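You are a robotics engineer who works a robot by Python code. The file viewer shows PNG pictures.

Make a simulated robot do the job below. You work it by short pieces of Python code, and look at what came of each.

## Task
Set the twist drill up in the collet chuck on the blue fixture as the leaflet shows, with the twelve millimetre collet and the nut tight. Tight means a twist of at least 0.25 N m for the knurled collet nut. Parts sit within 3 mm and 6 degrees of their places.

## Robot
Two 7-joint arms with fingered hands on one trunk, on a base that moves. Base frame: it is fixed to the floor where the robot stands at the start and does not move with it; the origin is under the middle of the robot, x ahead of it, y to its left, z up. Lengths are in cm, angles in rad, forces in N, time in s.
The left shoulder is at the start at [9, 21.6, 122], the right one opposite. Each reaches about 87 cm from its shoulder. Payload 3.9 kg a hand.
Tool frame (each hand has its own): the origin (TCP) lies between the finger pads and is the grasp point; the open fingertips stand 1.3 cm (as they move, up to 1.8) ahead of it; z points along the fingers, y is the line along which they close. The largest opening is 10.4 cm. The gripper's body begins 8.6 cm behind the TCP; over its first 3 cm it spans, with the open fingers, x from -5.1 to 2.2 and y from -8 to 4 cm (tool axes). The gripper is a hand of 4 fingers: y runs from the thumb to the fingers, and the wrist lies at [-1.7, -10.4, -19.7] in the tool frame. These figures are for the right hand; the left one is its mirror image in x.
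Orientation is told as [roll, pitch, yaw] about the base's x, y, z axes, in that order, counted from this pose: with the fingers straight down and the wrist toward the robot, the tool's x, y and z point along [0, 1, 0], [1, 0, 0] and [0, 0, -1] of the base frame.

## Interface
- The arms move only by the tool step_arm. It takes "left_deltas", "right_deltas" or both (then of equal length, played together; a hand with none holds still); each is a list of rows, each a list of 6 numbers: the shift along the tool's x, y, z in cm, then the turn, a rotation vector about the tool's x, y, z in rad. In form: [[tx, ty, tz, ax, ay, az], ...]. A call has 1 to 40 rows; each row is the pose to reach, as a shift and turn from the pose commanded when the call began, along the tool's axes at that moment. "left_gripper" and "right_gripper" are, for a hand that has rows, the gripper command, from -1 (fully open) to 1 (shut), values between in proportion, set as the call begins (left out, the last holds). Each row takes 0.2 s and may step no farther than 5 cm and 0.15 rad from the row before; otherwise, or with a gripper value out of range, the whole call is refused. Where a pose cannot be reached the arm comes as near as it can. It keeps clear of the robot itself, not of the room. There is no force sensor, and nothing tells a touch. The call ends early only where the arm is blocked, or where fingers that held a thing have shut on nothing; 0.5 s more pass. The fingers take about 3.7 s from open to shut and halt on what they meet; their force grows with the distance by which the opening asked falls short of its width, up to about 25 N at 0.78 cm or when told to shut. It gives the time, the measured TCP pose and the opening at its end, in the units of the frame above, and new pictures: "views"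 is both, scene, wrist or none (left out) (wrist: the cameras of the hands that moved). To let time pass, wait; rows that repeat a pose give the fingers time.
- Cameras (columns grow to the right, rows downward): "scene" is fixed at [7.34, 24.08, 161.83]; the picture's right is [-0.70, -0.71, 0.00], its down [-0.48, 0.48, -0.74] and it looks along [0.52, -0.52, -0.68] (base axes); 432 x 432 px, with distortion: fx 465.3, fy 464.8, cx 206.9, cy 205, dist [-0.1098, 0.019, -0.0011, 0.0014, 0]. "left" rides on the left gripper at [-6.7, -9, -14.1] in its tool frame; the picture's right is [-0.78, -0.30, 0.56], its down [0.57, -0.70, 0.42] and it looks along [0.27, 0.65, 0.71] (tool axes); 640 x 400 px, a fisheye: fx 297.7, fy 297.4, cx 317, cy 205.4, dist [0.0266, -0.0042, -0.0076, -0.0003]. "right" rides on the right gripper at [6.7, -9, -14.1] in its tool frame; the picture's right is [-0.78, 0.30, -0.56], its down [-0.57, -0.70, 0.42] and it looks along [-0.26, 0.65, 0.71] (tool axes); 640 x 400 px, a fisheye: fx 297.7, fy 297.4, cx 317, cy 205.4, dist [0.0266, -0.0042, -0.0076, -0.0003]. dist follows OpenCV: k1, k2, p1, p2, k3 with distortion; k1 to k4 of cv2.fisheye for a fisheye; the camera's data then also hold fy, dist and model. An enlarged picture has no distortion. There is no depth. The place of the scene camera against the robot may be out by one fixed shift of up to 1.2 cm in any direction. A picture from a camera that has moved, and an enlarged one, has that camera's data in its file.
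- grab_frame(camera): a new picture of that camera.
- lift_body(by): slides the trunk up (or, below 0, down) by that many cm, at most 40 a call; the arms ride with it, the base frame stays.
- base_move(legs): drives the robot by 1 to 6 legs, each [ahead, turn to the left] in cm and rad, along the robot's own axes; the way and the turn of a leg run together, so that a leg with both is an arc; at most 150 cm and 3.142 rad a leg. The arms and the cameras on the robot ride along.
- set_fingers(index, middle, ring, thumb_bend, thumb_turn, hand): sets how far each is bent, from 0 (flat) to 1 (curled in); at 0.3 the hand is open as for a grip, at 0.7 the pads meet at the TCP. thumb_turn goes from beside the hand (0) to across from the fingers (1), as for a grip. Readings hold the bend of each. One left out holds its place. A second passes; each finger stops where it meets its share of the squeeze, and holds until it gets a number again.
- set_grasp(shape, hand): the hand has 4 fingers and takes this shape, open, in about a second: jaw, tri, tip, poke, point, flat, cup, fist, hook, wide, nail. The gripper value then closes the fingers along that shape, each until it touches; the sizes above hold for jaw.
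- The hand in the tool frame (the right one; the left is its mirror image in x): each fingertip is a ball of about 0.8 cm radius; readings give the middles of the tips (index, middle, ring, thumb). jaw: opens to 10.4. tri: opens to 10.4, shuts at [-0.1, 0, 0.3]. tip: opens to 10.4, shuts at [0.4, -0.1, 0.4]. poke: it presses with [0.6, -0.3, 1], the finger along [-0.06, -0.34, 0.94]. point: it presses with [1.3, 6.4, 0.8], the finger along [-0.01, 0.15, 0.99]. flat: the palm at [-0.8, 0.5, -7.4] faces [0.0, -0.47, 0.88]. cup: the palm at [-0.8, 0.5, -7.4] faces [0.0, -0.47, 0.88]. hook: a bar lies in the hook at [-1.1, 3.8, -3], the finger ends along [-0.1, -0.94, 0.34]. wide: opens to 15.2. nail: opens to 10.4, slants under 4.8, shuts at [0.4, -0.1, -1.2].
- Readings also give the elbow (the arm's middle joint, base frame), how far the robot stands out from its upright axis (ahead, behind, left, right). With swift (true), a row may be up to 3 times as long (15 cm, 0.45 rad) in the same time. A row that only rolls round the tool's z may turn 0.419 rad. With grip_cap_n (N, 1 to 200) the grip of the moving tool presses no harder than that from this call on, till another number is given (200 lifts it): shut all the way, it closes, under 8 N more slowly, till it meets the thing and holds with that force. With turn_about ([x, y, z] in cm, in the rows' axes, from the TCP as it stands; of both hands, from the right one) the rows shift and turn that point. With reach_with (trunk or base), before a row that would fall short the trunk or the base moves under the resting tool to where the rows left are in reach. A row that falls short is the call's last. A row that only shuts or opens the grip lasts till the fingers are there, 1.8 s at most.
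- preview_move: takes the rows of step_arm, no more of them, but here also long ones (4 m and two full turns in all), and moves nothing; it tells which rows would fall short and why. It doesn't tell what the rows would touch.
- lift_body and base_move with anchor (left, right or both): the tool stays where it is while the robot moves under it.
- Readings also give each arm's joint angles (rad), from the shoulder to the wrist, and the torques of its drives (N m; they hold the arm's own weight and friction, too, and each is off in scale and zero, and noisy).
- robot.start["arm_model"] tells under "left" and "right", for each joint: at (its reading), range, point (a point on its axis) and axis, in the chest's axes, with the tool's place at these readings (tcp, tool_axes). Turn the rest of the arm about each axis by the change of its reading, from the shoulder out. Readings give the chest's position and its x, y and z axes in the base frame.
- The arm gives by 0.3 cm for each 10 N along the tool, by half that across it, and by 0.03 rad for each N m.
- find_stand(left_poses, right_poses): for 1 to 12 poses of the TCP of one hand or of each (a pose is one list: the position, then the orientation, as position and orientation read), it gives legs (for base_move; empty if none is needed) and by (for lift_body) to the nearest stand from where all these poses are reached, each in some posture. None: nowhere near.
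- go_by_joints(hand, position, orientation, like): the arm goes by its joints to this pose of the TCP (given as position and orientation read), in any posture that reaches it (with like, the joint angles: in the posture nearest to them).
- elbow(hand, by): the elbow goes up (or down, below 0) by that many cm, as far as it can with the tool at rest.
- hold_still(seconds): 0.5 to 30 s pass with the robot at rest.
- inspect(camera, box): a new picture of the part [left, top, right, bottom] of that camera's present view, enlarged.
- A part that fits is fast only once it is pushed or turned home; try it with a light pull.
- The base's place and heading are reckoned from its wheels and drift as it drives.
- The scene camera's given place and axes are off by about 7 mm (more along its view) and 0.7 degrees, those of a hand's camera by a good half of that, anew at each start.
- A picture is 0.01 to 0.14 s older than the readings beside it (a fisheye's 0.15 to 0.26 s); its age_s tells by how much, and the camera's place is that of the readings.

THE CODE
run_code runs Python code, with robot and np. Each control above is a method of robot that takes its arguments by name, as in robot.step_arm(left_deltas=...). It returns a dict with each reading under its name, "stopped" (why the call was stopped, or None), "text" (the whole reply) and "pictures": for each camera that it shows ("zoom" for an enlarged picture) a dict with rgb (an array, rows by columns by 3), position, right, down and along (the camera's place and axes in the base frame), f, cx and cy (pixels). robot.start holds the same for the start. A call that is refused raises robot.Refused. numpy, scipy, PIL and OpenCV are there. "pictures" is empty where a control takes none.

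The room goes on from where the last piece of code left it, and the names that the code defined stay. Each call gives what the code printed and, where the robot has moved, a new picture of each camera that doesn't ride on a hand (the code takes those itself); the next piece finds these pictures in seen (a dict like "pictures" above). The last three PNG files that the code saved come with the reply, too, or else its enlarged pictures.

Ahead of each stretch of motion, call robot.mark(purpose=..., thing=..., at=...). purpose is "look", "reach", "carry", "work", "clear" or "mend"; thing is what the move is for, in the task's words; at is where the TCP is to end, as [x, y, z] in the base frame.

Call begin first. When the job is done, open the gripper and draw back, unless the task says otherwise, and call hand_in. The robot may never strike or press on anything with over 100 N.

Request:
begin()

```text
The code runs in /workdir/runs/start0.
time_s: 0.0
left_position: [62.59, -0.91, 124.09]
left_orientation: [0.0, 0.0, 0.0]
left_width: 10.36
left_shape: jaw
left_bend: [0.3, 0.3, 0.3, 0.3, 0.98]
left_fingertips: [[-1.28, 5.87, 0.29], [1.13, 5.95, 0.44], [3.49, 5.99, -0.03], [-0.05, -6.09, 0.12]]
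left_joint angles: [1.806, 0.726, -1.058, 1.204, -1.866, 1.566, -2.302]
left_joint torques: [15.67, 5.41, 8.23, -1.34, -0.01, -0.83, -0.2]
left_elbow: [35.49, 28.58, 132.45]
right_position: [39.25, -40.75, 116.67]
right_orientation: [-0.001, 0.0, 0.001]
right_width: 10.39
right_shape: jaw
right_bend: [0.3, 0.3, 0.3, 0.3, 0.98]
right_fingertips: [[1.26, 5.92, 0.34], [-1.08, 6.03, 0.42], [-3.48, 5.93, 0.01], [-0.01, -5.96, 0.1]]
right_joint angles: [0.103, 1.0, 0.752, 2.405, 1.3, -2.009, 0.443]
right_joint torques: [6.72, 11.57, 5.05, -1.09, -0.69, 0.71, 0.05]
right_elbow: [11.27, -47.79, 105.91]
trunk travel left (down, up): [-64.8, 29.2]
robot x, y, heading: [-0.75, -0.17, 0.001]
stands out: [70.4, 23.5, 35.8, 55.3]
chest position: [0.01, 0.03, 119.56]
chest axes: [[1.0, 0.0, -0.0002], [0.0, 1.0, 0.0001], [0.0002, -0.0001, 1.0]]
at 0 s; pictures: scene
```

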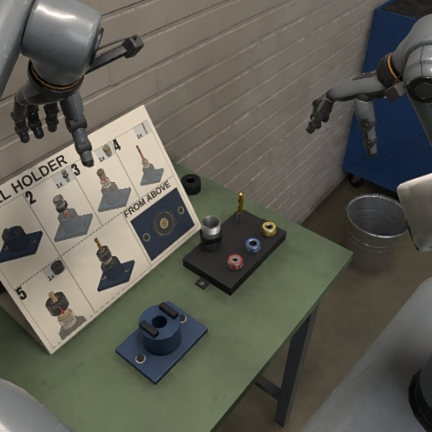

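```python
import numpy as np
from PIL import Image
print(robot.start.keys())
s=robot.start['pictures']['scene']
print({k:v for k,v in s.items() if k!='rgb'})
def sv(p,name,scale=1):
    im=Image.fromarray(p['rgb'] if isinstance(p,dict) else p)
    if scale!=1: im=im.resize((int(im.width*scale),int(im.height*scale)),Image.LANCZOS)
    im.save(name)
z1=robot.inspect(camera='scene',box=[0,100,210,360])['pictures']['zoom']
print({k:v for k,v in z1.items() if k!='rgb'},z1['rgb'].shape)
sv(z1,'a.png')
z2=robot.inspect(camera='scene',box=[170,170,300,300])['pictures']['zoom'];sv(z2,'b.png')
z3=robot.inspect(camera='scene',box=[105,280,215,390])['pictures']['zoom'];sv(z3,'c.png')
```

```text
dict_keys(['stopped', 'text', 'time_s', 'left_position', 'left_orientation', 'left_width', 'left_shape', 'left_bend', 'left_fingertips', 'left_joint angles', 'left_joint torques', 'left_elbow', 'right_position', 'right_orientation', 'right_width', 'right_shape', 'right_bend', 'right_fingertips', 'right_joint angles', 'right_joint torques', 'right_elbow', 'trunk travel left (down, up)', 'robot x, y, heading', 'stands out', 'chest position', 'chest axes', 'pictures', 'arm_model'])
{'position': array([  7.34,  24.08, 161.83]), 'right': array([-0.704 , -0.7102,  0.    ]), 'down': array([-0.4793,  0.4752, -0.7379]), 'along': array([ 0.524 , -0.5195, -0.675 ]), 'f': 465.3, 'cx': 206.9, 'cy': 205.0, 'fy': 464.8, 'dist': array([-0.1098,  0.019 , -0.0011,  0.0014,  0.    ]), 'model': 'radial', 'age_s': 0.04}
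{'position': array([  7.34,  24.08, 161.83]), 'right': array([-0.704 , -0.7102,  0.    ]), 'down': array([-0.4793,  0.4752, -0.7379]), 'along': array([ 0.524 , -0.5195, -0.675 ]), 'f': 746.4, 'cx': 385.8, 'cy': 173.3, 'age_s': 0.04} (432, 432, 3)
at 0 s; pictures: a.png, b.png, c.png
```

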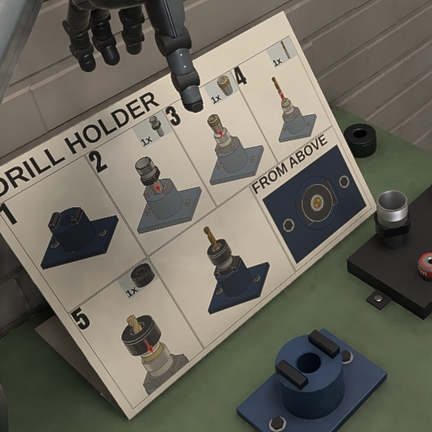

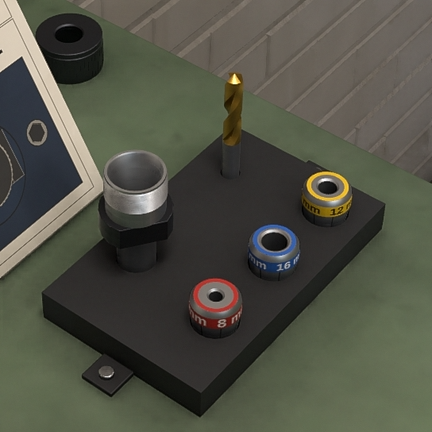

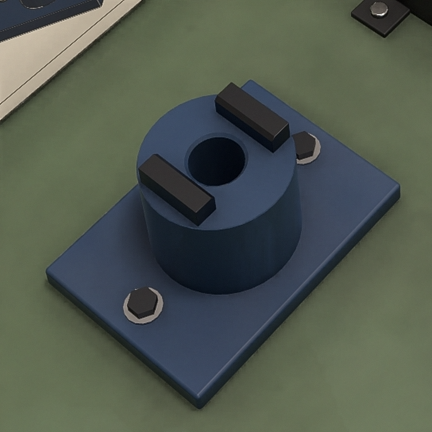

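```python
def zoom(cam,box):
    return robot.inspect(camera=cam,box=box)['pictures']['zoom']
def tile(ps,name,n=2):
    ims=[Image.fromarray(p['rgb'] if isinstance(p,dict) else p) for p in ps]
    w=max(i.width for i in ims);h=max(i.height for i in ims)
    r=(len(ims)+n-1)//n
    T=Image.new('RGB',(w*min(n,len(ims)),h*r))
    for k,i in enumerate(ims):T.paste(i,((k%n)*w,(k//n)*h))
    T.save(name)
tile([zoom('scene',b) for b in [[0,200,72,272],[36,172,108,244],[78,144,150,216],[110,118,182,190]]],'a.png')
tile([zoom('scene',b) for b in [[20,255,110,345],[72,222,152,302],[120,180,202,262],[160,155,220,215]]],'b.png')
tile([zoom('scene',b) for b in [[185,205,240,260],[215,180,265,230],[220,235,270,285],[245,210,290,255]]],'c.png')
```

```text
at 0 s; pictures: a.png, b.png, c.png
```

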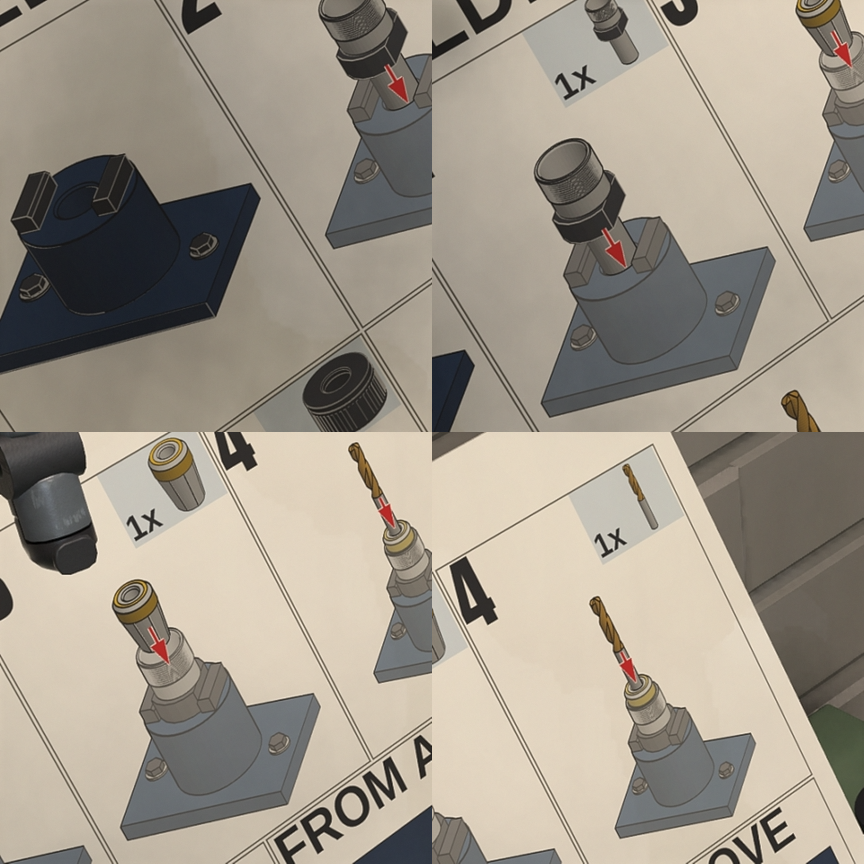

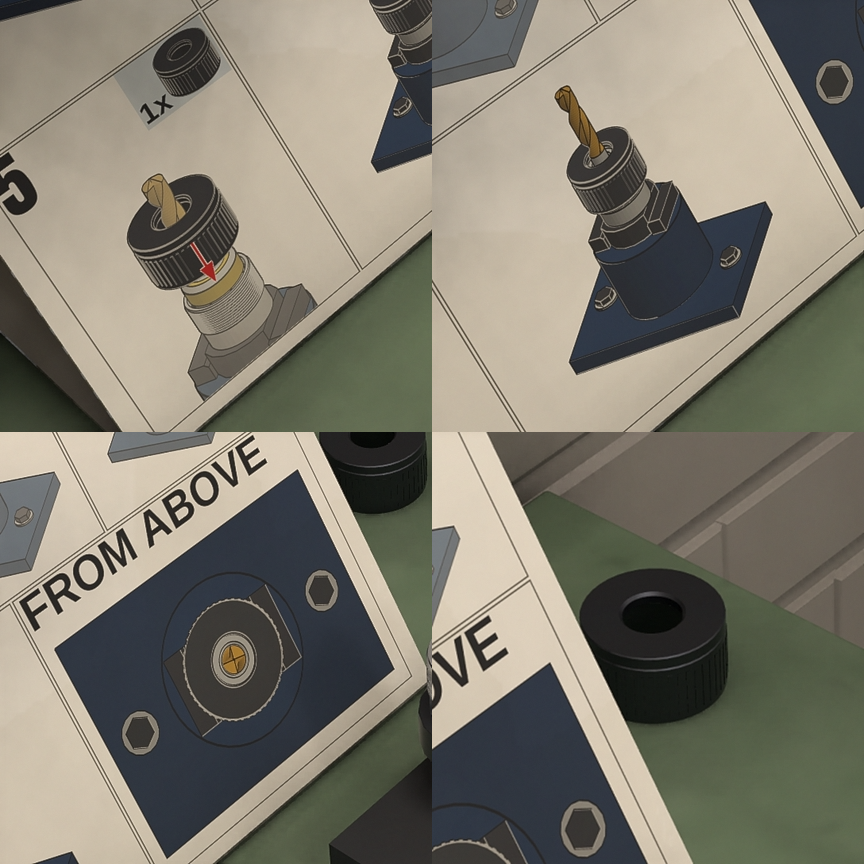

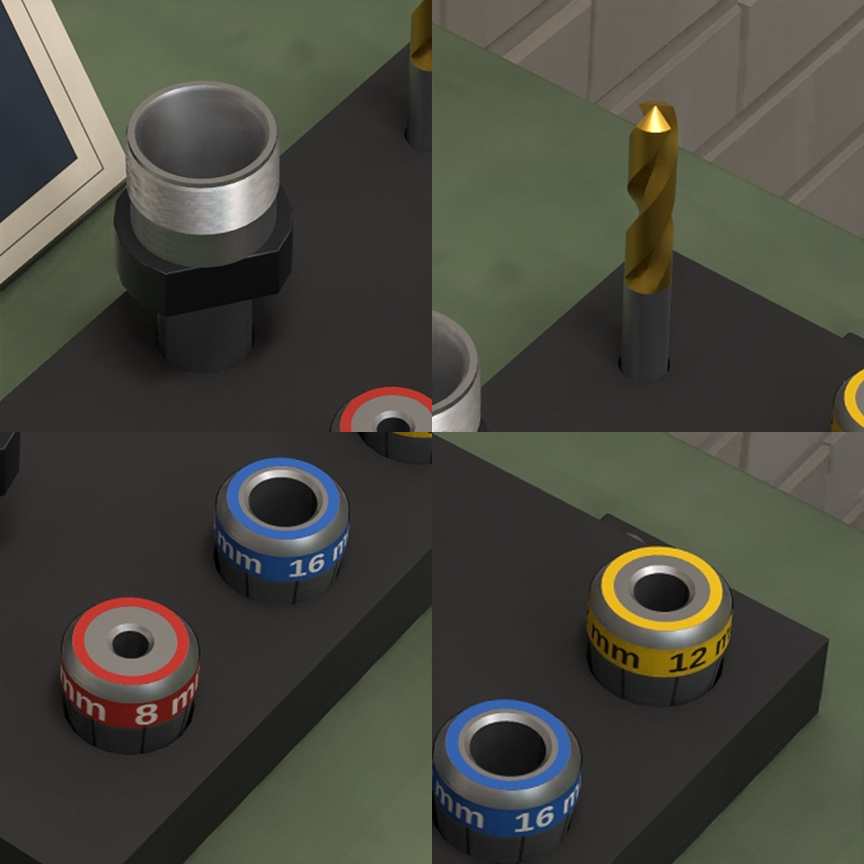

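```python
L0=robot.grab_frame(camera='left')['pictures']['left'];R0=robot.grab_frame(camera='right')['pictures']['right']
for p in (L0,R0):print({k:v for k,v in p.items() if k!='rgb'})
sv(L0,'a.png',2);sv(R0,'b.png',2);sv(s,'c.png',2.5)
print(robot.start['arm_model'])
```

```text
{'position': array([ 53.48,  -7.43, 138.17]), 'right': array([-0.2967, -0.7763, -0.5562]), 'down': array([-0.701 ,  0.5725, -0.4252]), 'along': array([ 0.6485,  0.2637, -0.7141]), 'f': 297.7, 'cx': 317.0, 'cy': 205.4, 'fy': 297.4, 'dist': array([ 0.0266, -0.0042, -0.0076, -0.0003]), 'model': 'fisheye', 'age_s': 0.187}
{'position': array([ 30.38, -34.06, 130.77]), 'right': array([ 0.2963, -0.7763,  0.5563]), 'down': array([-0.7006, -0.5726, -0.4258]), 'along': array([ 0.6491, -0.2636, -0.7136]), 'f': 297.7, 'cx': 317.0, 'cy': 205.4, 'fy': 297.4, 'dist': array([ 0.0266, -0.0042, -0.0076, -0.0003]), 'model': 'fisheye', 'age_s': 0.194}
{'left': {'at': [1.80607, 0.72606, -1.05732, 1.20498, -1.86593, 1.56591, -2.30296], 'range': [[-1.15192, 2.96706], [-0.40143, 2.56563], [-2.56563, 2.56563], [0.03491, 2.51327], [-2.86234, 2.86234], [-2.00713, 2.00713], [-3.00197, 3.00197]], 'point': [[6.98, 15.37, 0.01], [8.98, 21.57, 2.43], [16.66, 24.45, 5.25], [35.28, 28.43, 12.73], [43.35, 22.22, 17.66], [52.13, 0.87, 24.14], [55.44, 0.87, 19.75]], 'axis': [[0.0001, -0.9554, -0.2954], [-0.2333, -0.2873, 0.929], [-0.8854, -0.3322, -0.3251], [0.4007, -0.1911, -0.8961], [-0.5367, 0.7437, -0.3986], [0.5939, 0.6685, 0.4476], [-0.602, 0.0001, 0.7985]], 'slides': [False, False, False, False, False, False, False], 'tcp': [62.58, -0.81, 4.49], 'tool_axes': [[0.0, 1.0, -0.0002], [1.0, 0.0, 0.0002], [0.0002, -0.0002, -1.0]]}, 'right': {'at': [0.1035, 0.99972, 0.75276, 2.40454, 1.30062, -2.00818, 0.44279], 'range': [[-1.15192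, 2.96706], [-0.40143, 2.56563], [-2.56563, 2.56563], [0.03491, 2.51327], [-2.86234, 2.86234], [-2.00713, 2.00713], [-3.00197, 3.00197]], 'point': [[6.98, -15.34, 0.01], [7.19, -22.29, 0.02], [7.88, -29.58, -4.63], [11.51, -47.62, -13.57], [17.51, -45.83, -4.16], [28.86, -42.4, 16.69], [32.17, -42.4, 12.29]], 'axis': [[-0.0001, -0.9553, 0.2956], [-0.9946, -0.0306, -0.0989], [0.0792, -0.8402, -0.5365], [-0.7287, -0.416, 0.544], [0.3986, 0.3883, 0.8309], [0.3422, -0.9035, 0.2581], [0.6019, -0.0001, -0.7985]], 'slides': [False, False, False, False, False, False, False], 'tcp': [39.31, -40.72, -2.97], 'tool_axes': [[0.0, 1.0, -0.0001], [1.0, 0.0, 0.0002], [0.0002, -0.0001, -1.0]]}}
at 0 s; pictures: a.png, b.png, c.png
```

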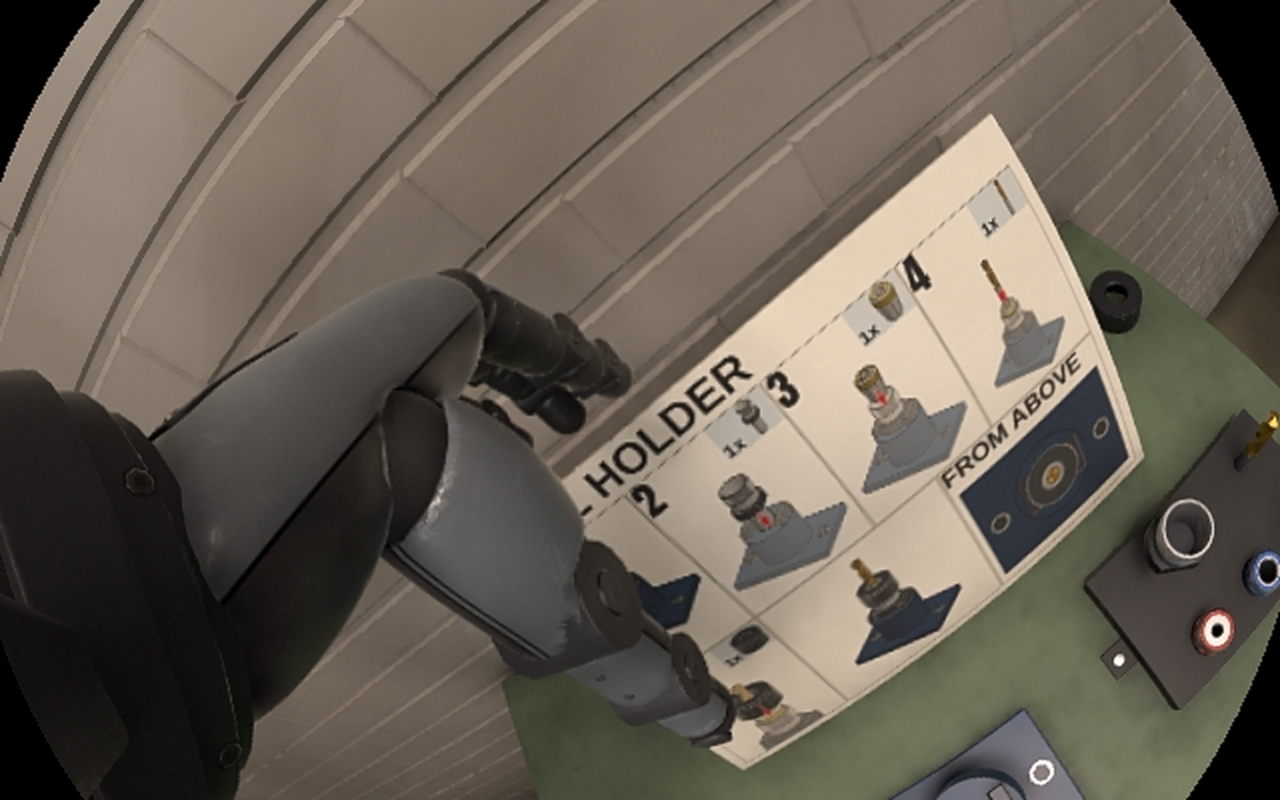

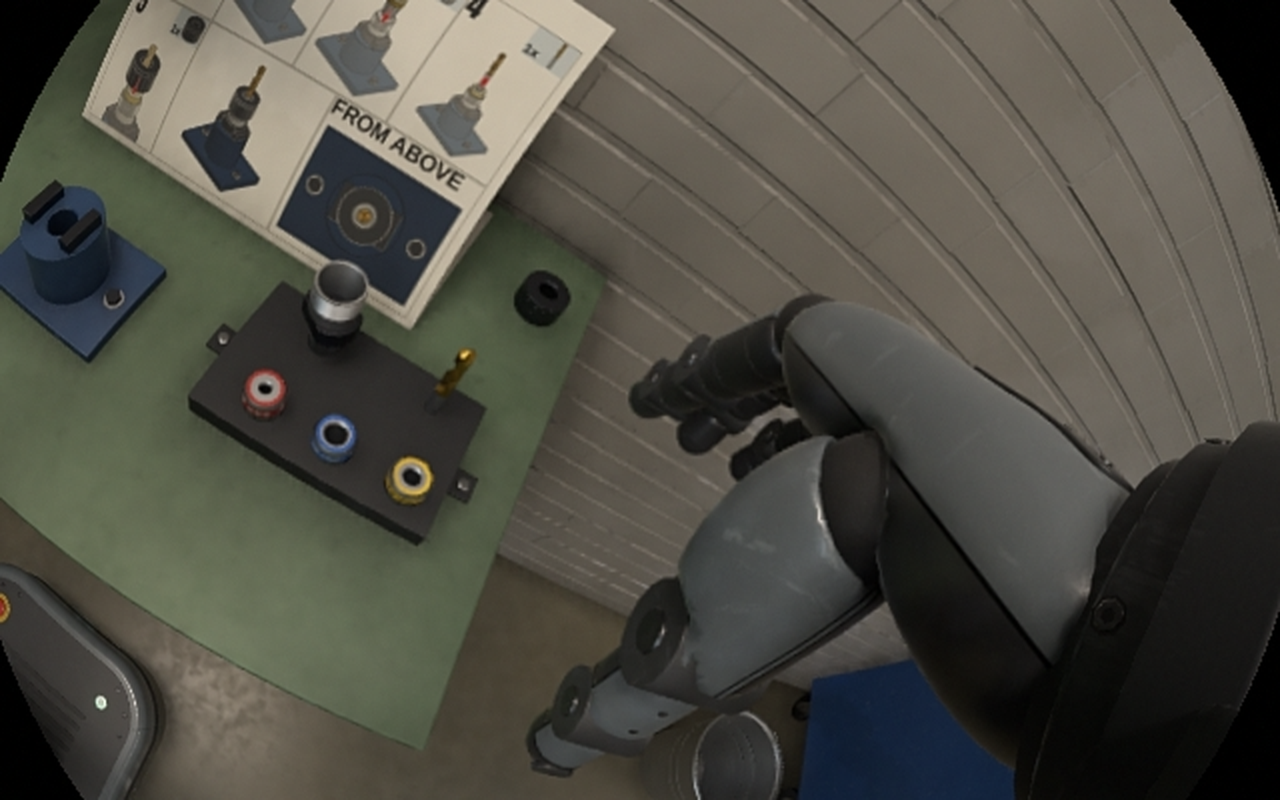

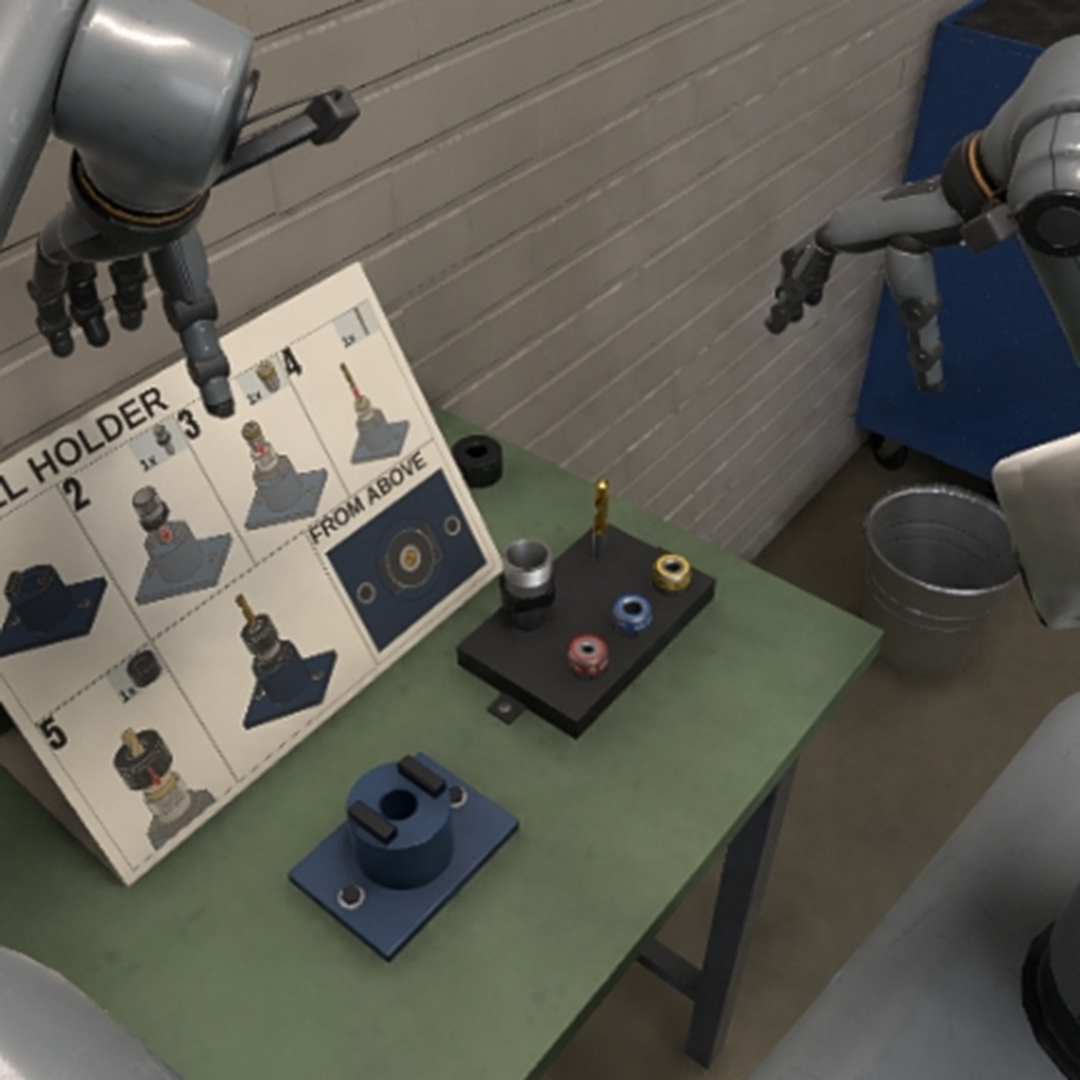

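```python
import cv2
from scipy.spatial.transform import Rotation as Rot
from scipy.optimize import least_squares
def camR(p): return np.array([p['right'],p['down'],p['along']],float).T
def ray(p,u,v):
    K=np.array([[p['f'],0,p['cx']],[0,p.get('fy',p['f']),p['cy']],[0,0,1]],float)
    pt=np.array([[[u,v]]],float)
    m=p.get('model')
    if m=='fisheye': x,y=cv2.fisheye.undistortPoints(pt,K,np.array(p['dist'],float))[0,0]
    elif m=='radial': x,y=cv2.undistortPoints(pt,K,np.array(p['dist'],float))[0,0]
    else: x,y=(u-p['cx'])/p['f'],(v-p['cy'])/p['f']
    d=camR(p)@np.array([x,y,1.]);return np.array(p['position'],float),d/np.linalg.norm(d)
def proj(p,X):
    X=np.atleast_2d(np.array(X,float));c=(X-np.array(p['position']))@camR(p)
    K=np.array([[p['f'],0,p['cx']],[0,p.get('fy',p['f']),p['cy']],[0,0,1]],float)
    m=p.get('model')
    if m=='fisheye': return cv2.fisheye.projectPoints(c[None],np.zeros(3),np.zeros(3),K,np.array(p['dist'],float))[0][0]
    if m=='radial': return cv2.projectPoints(c,np.zeros(3),np.zeros(3),K,np.array(p['dist'],float))[0][:,0]
    return np.c_[c[:,0]/c[:,2]*p['f']+p['cx'],c[:,1]/c[:,2]*p['f']+p['cy']]
def tri(*obs):
    A=np.zeros((3,3));b=np.zeros(3);rs=[ray(*o) for o in obs]
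    for o,d in rs:
        M=np.eye(3)-np.outer(d,d);A+=M;b+=M@o
    X=np.linalg.solve(A,b)
    return X.round(2),[round(float(np.linalg.norm(np.cross(X-o,d))),2) for o,d in rs]
def onz(p,u,v,z):
    o,d=ray(p,u,v);return o+d*(z-o[2])/d[2]
def S(u,v,k=2.5):return (s,(u+.5)/k-.5,(v+.5)/k-.5)
def P(p,u,v,k=2):return (p,(u+.5)/k-.5,(v+.5)/k-.5)
print('chuck top',tri(S(527,555),P(L0,1186,528),P(R0,341,283)))
print('red',tri(S(588,649),P(L0,1217,630),P(R0,265,388)))
print('yellow',tri(S(673,566),P(R0,411,477)))
print('nut',tri(S(478,449),P(L0,1118,293),P(R0,547,292)))
print('drill',tri(S(602,481),P(L0,1275,416),P(R0,468,353)))
print('fix',tri(S(398,803),P(R0,62,222)))
print('table corner',tri(S(883,632),P(R0,423,749)))
print('leaflet br',tri(S(503,570),P(L0,1143,456),P(R0,410,329)))
print('leaflet tr',tri(S(359,263),P(L0,991,114),P(R0,614,31)))
print('leaflet bl',tri(S(129,885),P(L0,743,769),P(R0,83,115)))
print('tray',tri(S(577,718),P(L0,1180,706),P(R0,189,400)))
zr=[zoom('right',b) for b in [[0,80,100,180],[135,115,205,185],[185,165,285,265],[240,120,300,180]]]
for p in zr:print({k:v for k,v in p.items() if k!='rgb'},p['rgb'].shape)
tile(zr,'a.png')
zl=[zoom('left',b) for b in [[560,235,625,300],[530,120,590,180],[580,190,640,250],[440,300,540,400]]]
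tile(zl,'b.png')
```

```text
chuck top (array([ 54.76, -23.34,  96.36]), [0.55, 0.36, 0.34])
red (array([ 47.39, -23.02,  91.04]), [0.45, 0.32, 0.33])
yellow (array([ 48.31, -35.06,  91.19]), [0.23, 0.23])
nut (array([ 74.39, -36.13,  88.81]), [0.67, 0.54, 0.32])
drill (array([ 55.76, -33.64,  97.39]), [0.42, 0.42, 0.28])
fix (array([45.52, -1.77, 93.64]), [0.36, 0.36])
table corner (array([ 32.59, -45.7 ,  86.43]), [0.06, 0.06])
leaflet br (array([ 62.34, -27.87,  86.26]), [0.68, 0.46, 0.43])
leaflet tr (array([ 77.57, -26.4 , 113.12]), [0.97, 0.67, 0.32])
leaflet bl (array([57.82, 14.68, 87.2 ]), [0.91, 0.56, 0.38])
tray (array([ 44.19, -18.46,  88.76]), [0.34, 0.38, 0.29])
{'position': array([ 30.38, -34.06, 130.77]), 'right': array([ 0.2963, -0.7763,  0.5563]), 'down': array([-0.7006, -0.5726, -0.4258]), 'along': array([ 0.6491, -0.2636, -0.7136]), 'f': 313.5, 'cx': 672.2, 'cy': 672.2, 'age_s': 0.194} (640, 640, 3)
{'position': array([ 30.38, -34.06, 130.77]), 'right': array([ 0.2963, -0.7763,  0.5563]), 'down': array([-0.7006, -0.5726, -0.4258]), 'along': array([ 0.6491, -0.2636, -0.7136]), 'f': 1978.6, 'cx': 1419.5, 'cy': 744.2, 'age_s': 0.194} (640, 640, 3)
{'position': array([ 30.38, -34.06, 130.77]), 'right': array([ 0.2963, -0.7763,  0.5563]), 'down': array([-0.7006, -0.5726, -0.4258]), 'along': array([ 0.6491, -0.2636, -0.7136]), 'f': 1725.9, 'cx': 825.6, 'cy': 258.9, 'age_s': 0.194} (640, 640, 3)
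{'position': array([ 30.38, -34.06, 130.77]), 'right': array([ 0.2963, -0.7763,  0.5563]), 'down': array([-0.7006, -0.5726, -0.4258]), 'along': array([ 0.6491, -0.2636, -0.7136]), 'f': 2387.5, 'cx': 711.8, 'cy': 781.7, 'age_s': 0.194} (640, 640, 3)
at 0 s; pictures: a.png, b.png
```

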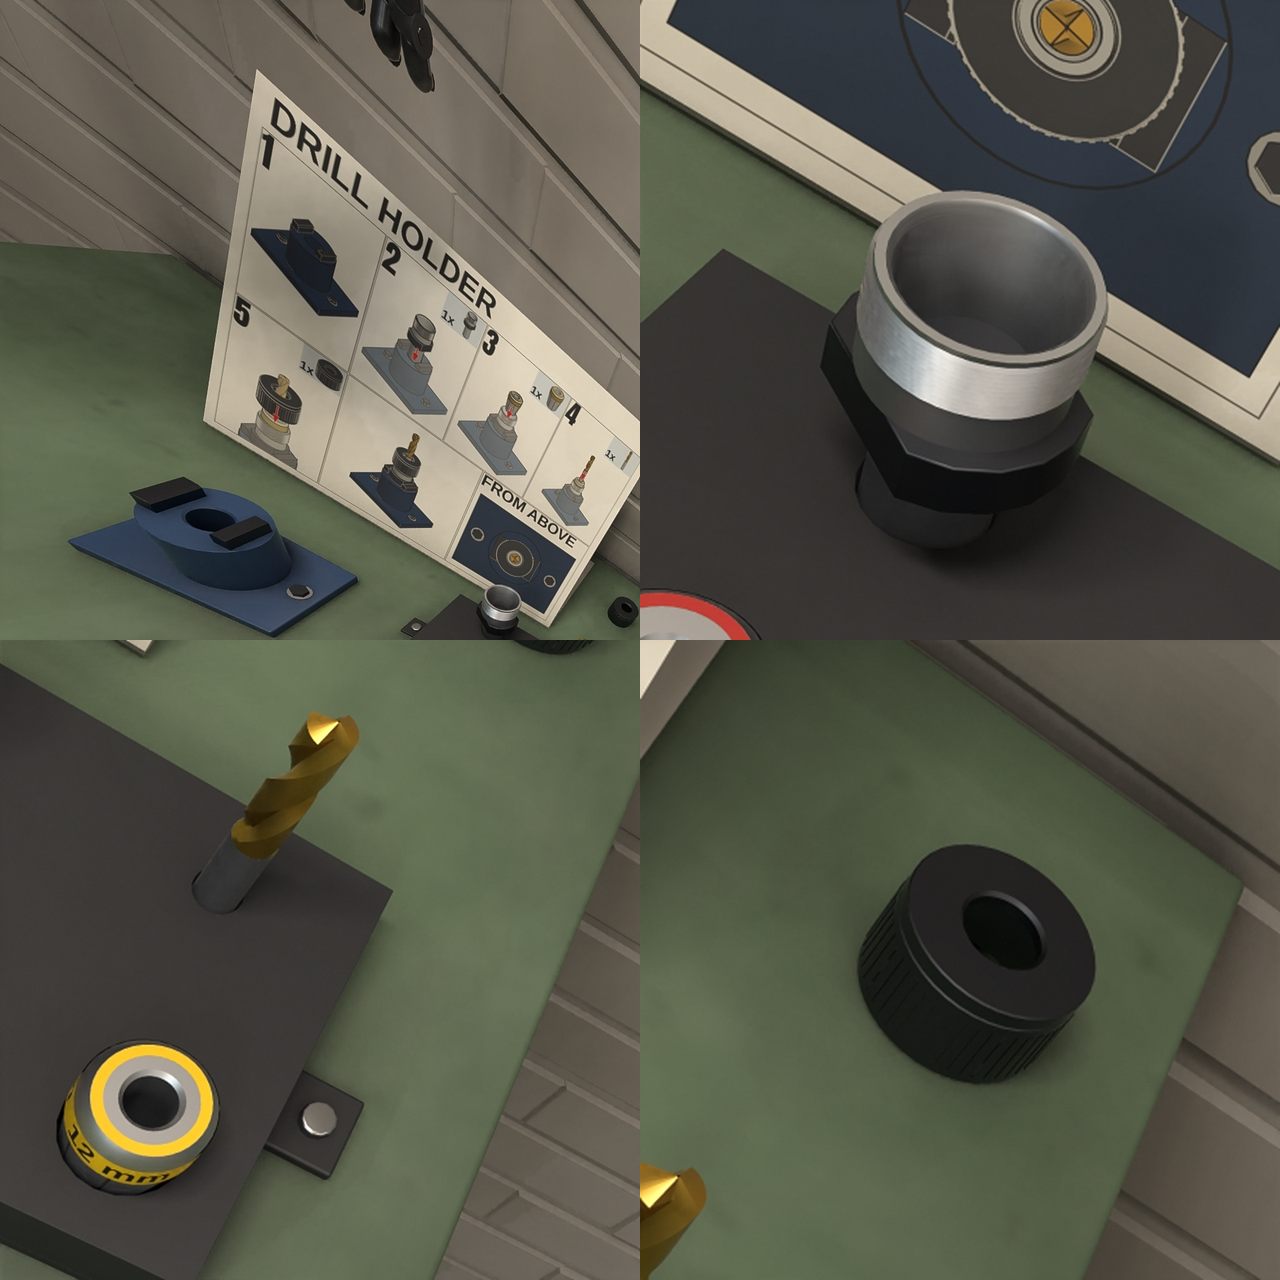

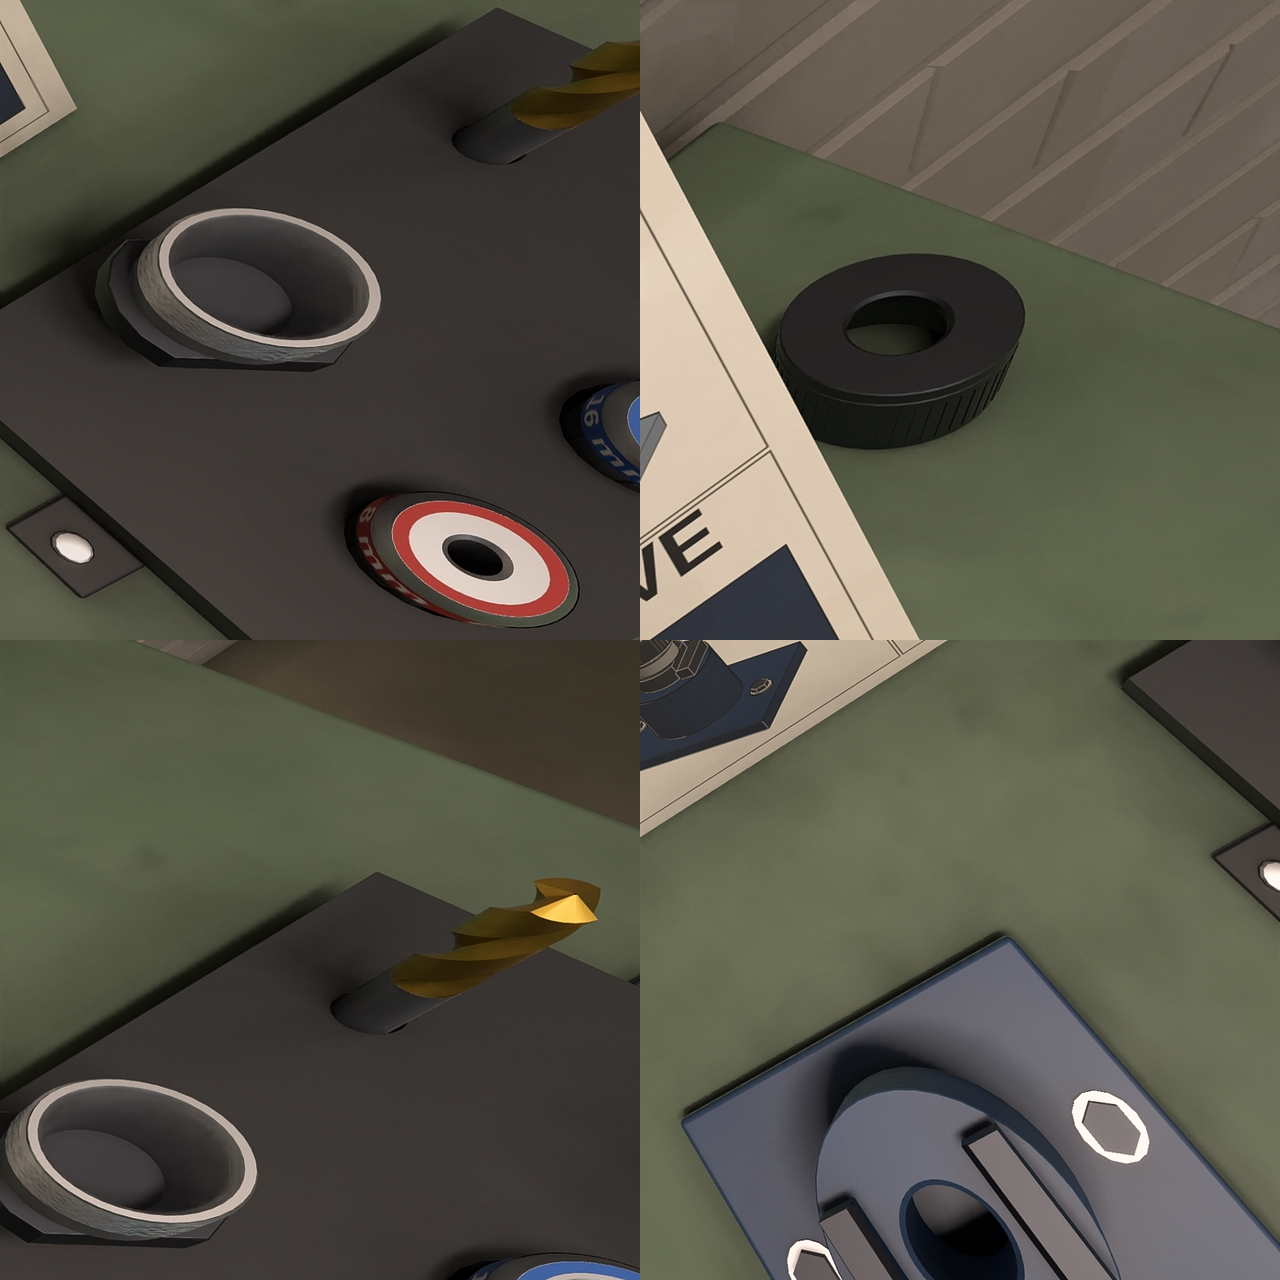

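```python
from PIL import ImageDraw
cur={'scene':s,'left':L0,'right':R0}
def refresh():
    for c in cur: cur[c]=robot.grab_frame(camera=c)['pictures'][c]
def look(cam,X,half,N=400,gamma=0.7):
    p=cur[cam];X=np.array(X,float);o=np.array(p['position']);d=X-o;D=np.linalg.norm(d);d/=D
    r=np.cross(d,[0,0,1.]);r/=np.linalg.norm(r);dn=np.cross(d,r)
    c=proj(p,[X+half*(np.cos(a)*r+np.sin(a)*dn) for a in np.arange(0,6.28,.4)])
    H,W=p['rgb'].shape[:2]
    b=[max(0,int(np.floor(c[:,0].min()))),max(0,int(np.floor(c[:,1].min()))),min(W,int(np.ceil(c[:,0].max()))),min(H,int(np.ceil(c[:,1].max())))]
    z=zoom(cam,b)
    f=N/2/(half/D);v=dict(position=np.array(z['position']),right=r,down=dn,along=d,f=f,cx=(N-1)/2,cy=(N-1)/2,cam=cam,R0=camR(z),z=z)
    Kz=np.array([[z['f'],0,z['cx']],[0,z['f'],z['cy']],[0,0,1]]);Kv=np.array([[f,0,v['cx']],[0,f,v['cy']],[0,0,1]])
    Hm=Kz@np.linalg.inv(camR(z))@camR(v)@np.linalg.inv(Kv)
    im=cv2.warpPerspective(z['rgb'],Hm,(N,N),flags=cv2.INTER_CUBIC|cv2.WARP_INVERSE_MAP)
    v['rgb']=(255*(im/255.)**gamma).astype(np.uint8)
    return v
print(tri(S(457,647),P(L0,1086,586),P(R0,285,282)),tri(S(606,521),P(L0,1243,409),P(R0,487,409)),tri(S(716,580),P(R0,424,538)))
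print(tri(S(519,822),P(R0,88,357)),tri(S(421,753),P(L0,1027,710),P(R0,167,270)))
V0={}
V0['s_tray']=look('scene',[52,-29,89],14,N=900)
V0['r_tray']=look('right',[52,-29,89],14,N=900)
V0['l_tray']=look('left',[53,-27,89],14,N=900)
sv(V0['s_tray'],'a.png');sv(V0['r_tray'],'b.png');sv(V0['l_tray'],'c.png')
```

```text
(array([ 56.81, -17.09,  88.51]), [0.61, 0.22, 0.42]) (array([ 58.81, -37.64,  88.22]), [0.75, 0.43, 0.46]) (array([ 45.85, -38.32,  88.85]), [0.22, 0.22])
(array([41.22, -9.16, 87.93]), [0.4, 0.4]) (array([51.32, -8.27, 87.56]), [0.55, 0.21, 0.4])
at 0 s; pictures: a.png, b.png, c.png
```

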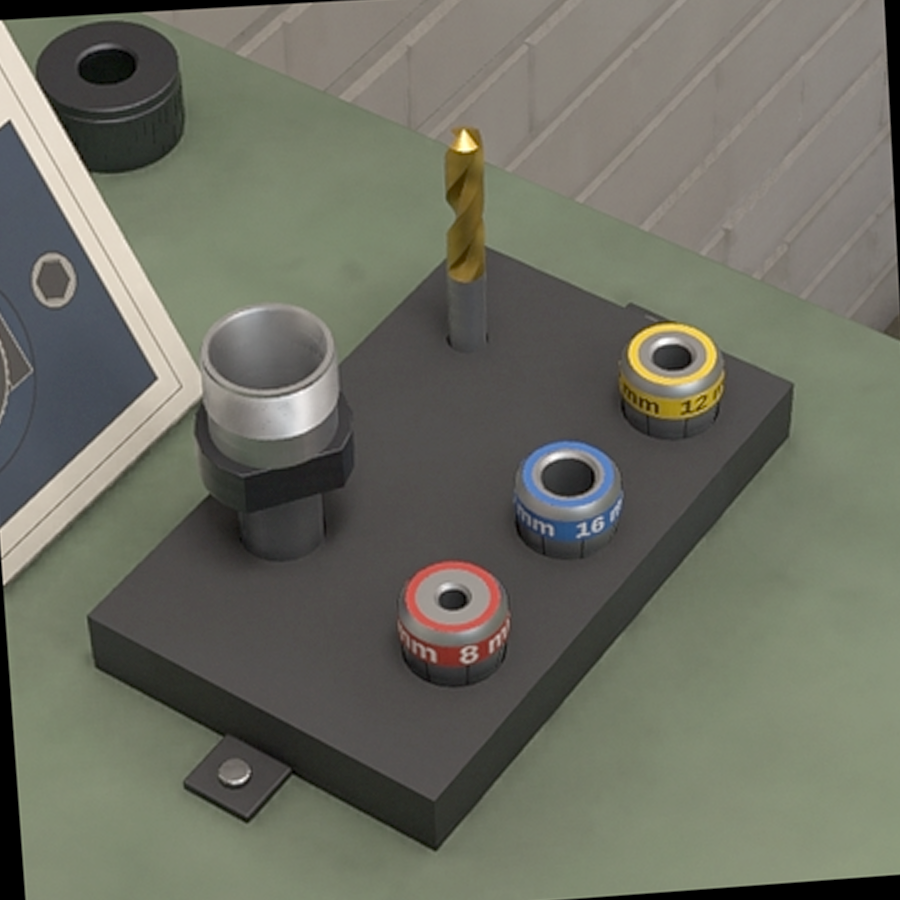

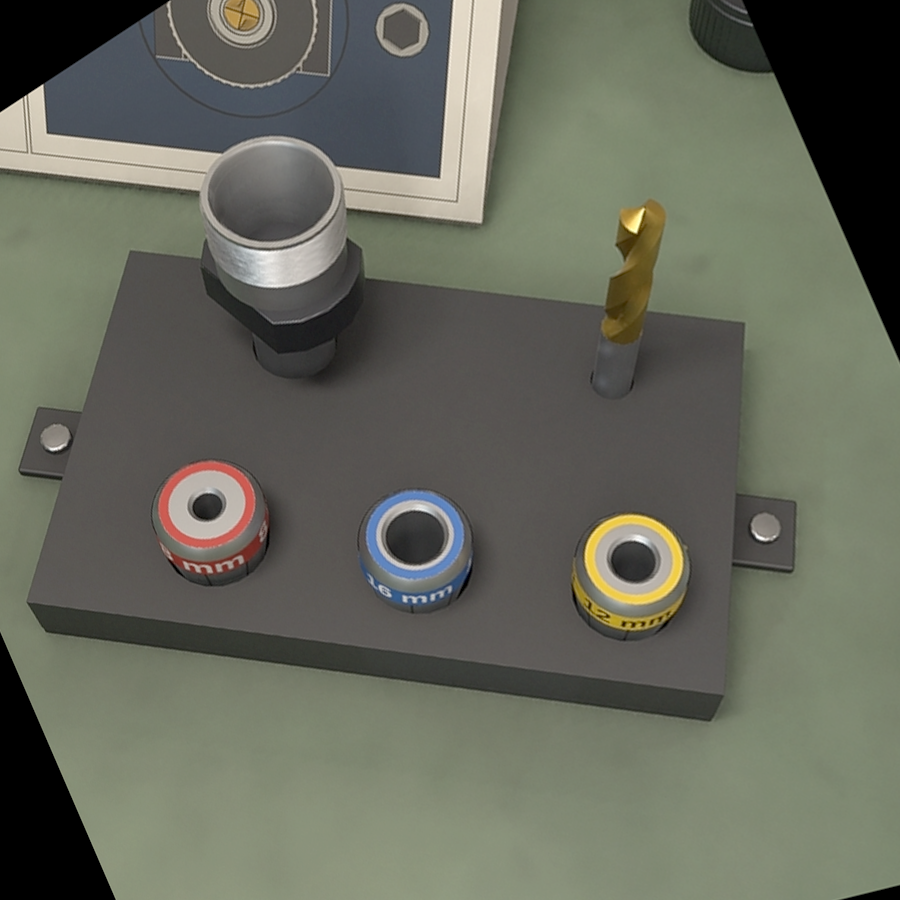

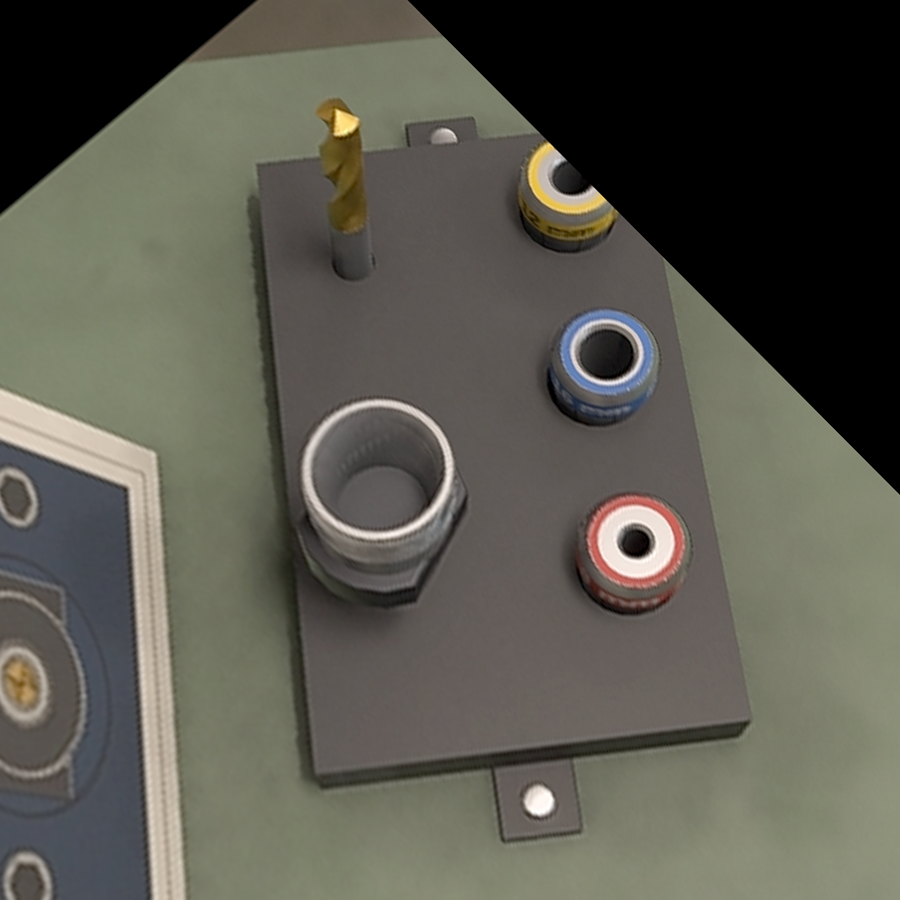

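```python
def look(cam,X,half,N=600,gamma=0.7,maxt=30):
    p=cur[cam];X=np.array(X,float);o=np.array(p['position']);d=X-o;D=np.linalg.norm(d);d/=D
    r=np.cross(d,[0,0,1.]);r/=np.linalg.norm(r);dn=np.cross(d,r)
    f=N/2/(half/D);v=dict(position=o,right=r,down=dn,along=d,f=f,cx=(N-1)/2,cy=(N-1)/2,cam=cam,R0=camR(p))
    H,W=p['rgb'].shape[:2]
    g=np.linspace(-1,1,25);c=proj(p,[X+half*(a*r+b*dn) for a in g for b in g])
    c=c[(c[:,0]>=0)&(c[:,0]<W)&(c[:,1]>=0)&(c[:,1]<H)]
    if p.get('model')=='fisheye': c=c[np.hypot(c[:,0]-p['cx'],c[:,1]-p['cy'])<345]
    ext=max(np.ptp(c[:,0]),np.ptp(c[:,1]))+4
    side=int(max(min(W/6,ext+4),W*p['f']/f*0.8,16));
    if p.get('model')=='fisheye' and np.hypot(*(c.mean(0)-[p['cx'],p['cy']]))>220: side=min(side,60)
    st=side-6
    x0,y0=np.floor(c.min(0))-1
    cells=sorted({(int((a-x0)//st),int((b-y0)//st)) for a,b in c})
    acc=np.zeros((N,N,3));best=np.zeros((N,N))
    Kv=np.array([[f,0,v['cx']],[0,f,v['cy']],[0,0,1]])
    for i,j in cells[:maxt]:
        l=int(np.clip(x0+i*st-3,0,W-side));t=int(np.clip(y0+j*st-3,0,H-side))
        z=zoom(cam,[l,t,l+side,t+side])
        Kz=np.array([[z['f'],0,z['cx']],[0,z['f'],z['cy']],[0,0,1]])
        Hm=Kz@np.linalg.inv(camR(p))@camR(v)@np.linalg.inv(Kv)
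        im=cv2.warpPerspective(z['rgb'],Hm,(N,N),flags=cv2.INTER_CUBIC|cv2.WARP_INVERSE_MAP)
        m=np.zeros(z['rgb'].shape[:2],np.float32);m[3:-3,3:-3]=z['f']
        m=cv2.warpPerspective(m,Hm,(N,N),flags=cv2.INTER_NEAREST|cv2.WARP_INVERSE_MAP)
        k=m>best;acc[k]=im[k];best[k]=m[k]
    v['raw']=acc.astype(np.uint8)
    v['rgb']=(255*(acc/255.)**gamma).astype(np.uint8)
    return v
V0['s_fix']=look('scene',[45.5,-1.8,90],10,N=900)
V0['r_fix']=look('right',[45.5,-1.8,90],10,N=900)
V0['l_fix']=look('left',[45.5,-1.8,90],10,N=900)
sv(V0['s_fix'],'a.png');sv(V0['r_fix'],'b.png');sv(V0['l_fix'],'c.png')
```

```text
at 0 s; pictures: a.png, b.png, c.png
```

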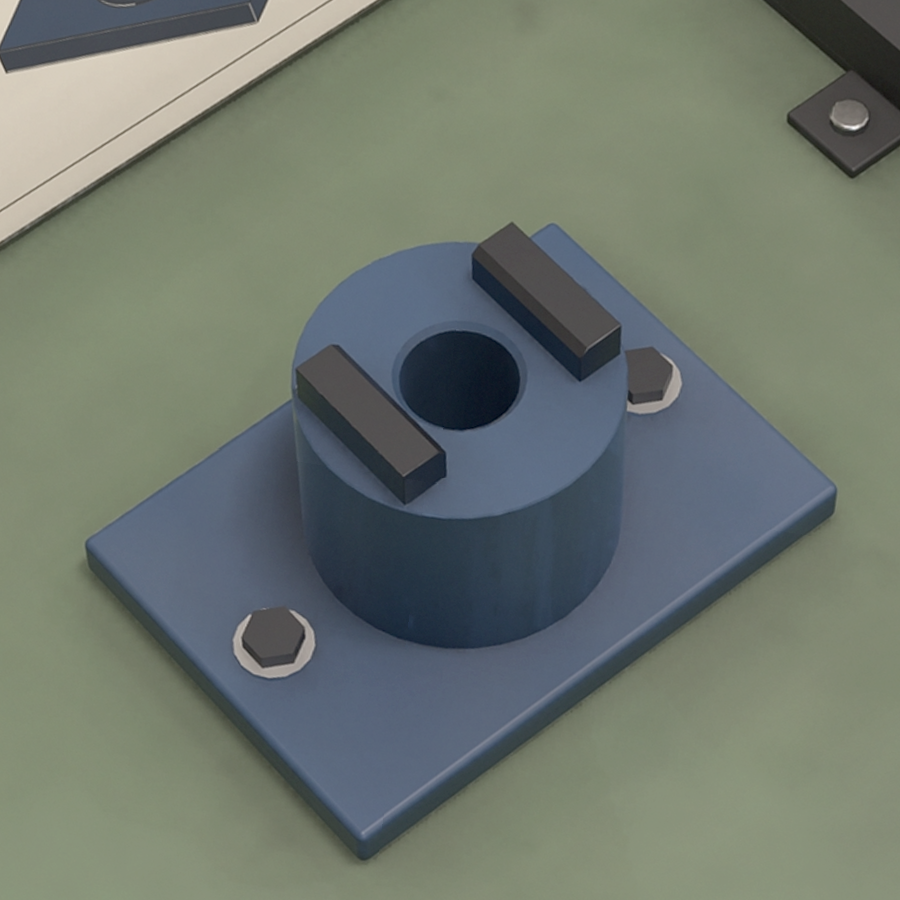

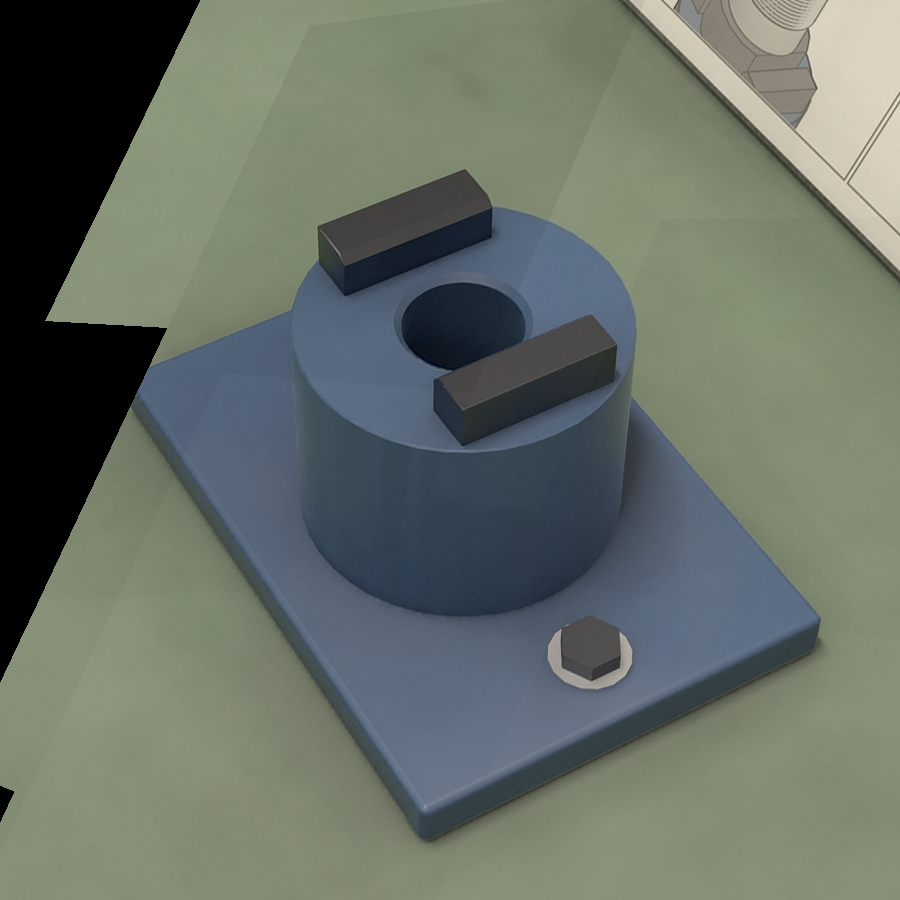

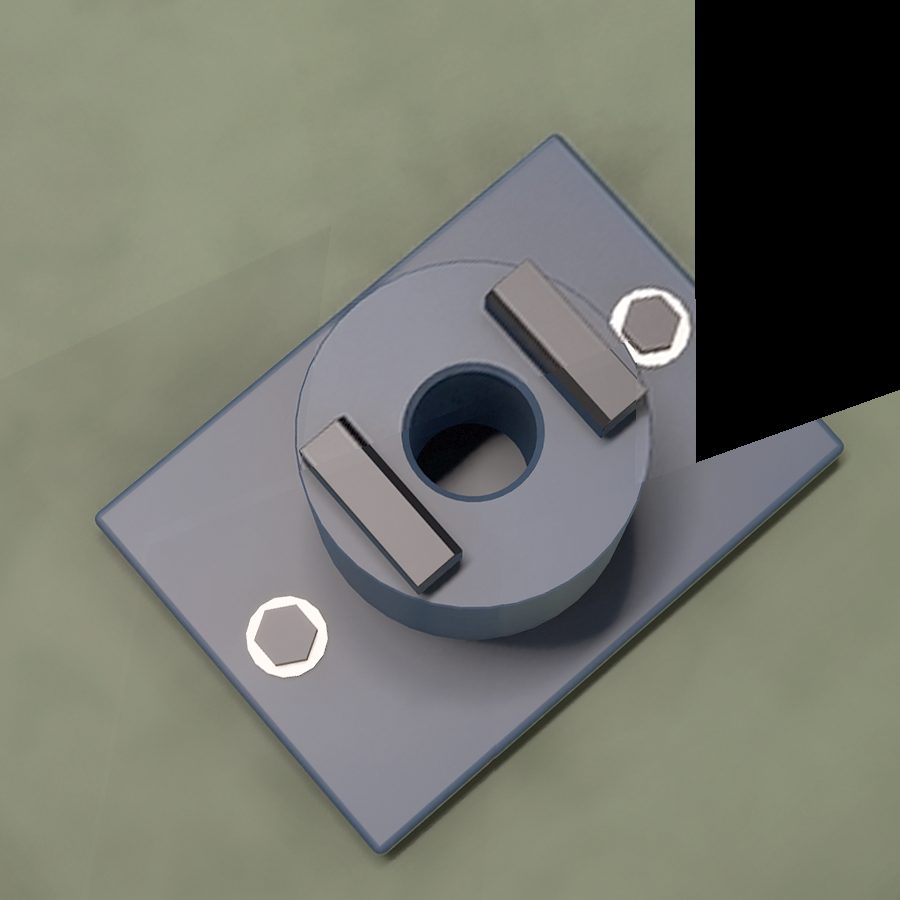

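```python
V0['s_lf']=look('scene',[68,-20,97],21,N=1000)
V0['r_lf']=look('right',[68,-20,97],23,N=1000)
V0['l_lf']=look('left',[68,-20,97],21,N=1000)
sv(V0['s_lf'],'a.png');sv(V0['r_lf'],'b.png');sv(V0['l_lf'],'c.png')
```

```text
at 0 s; pictures: a.png, b.png, c.png
```

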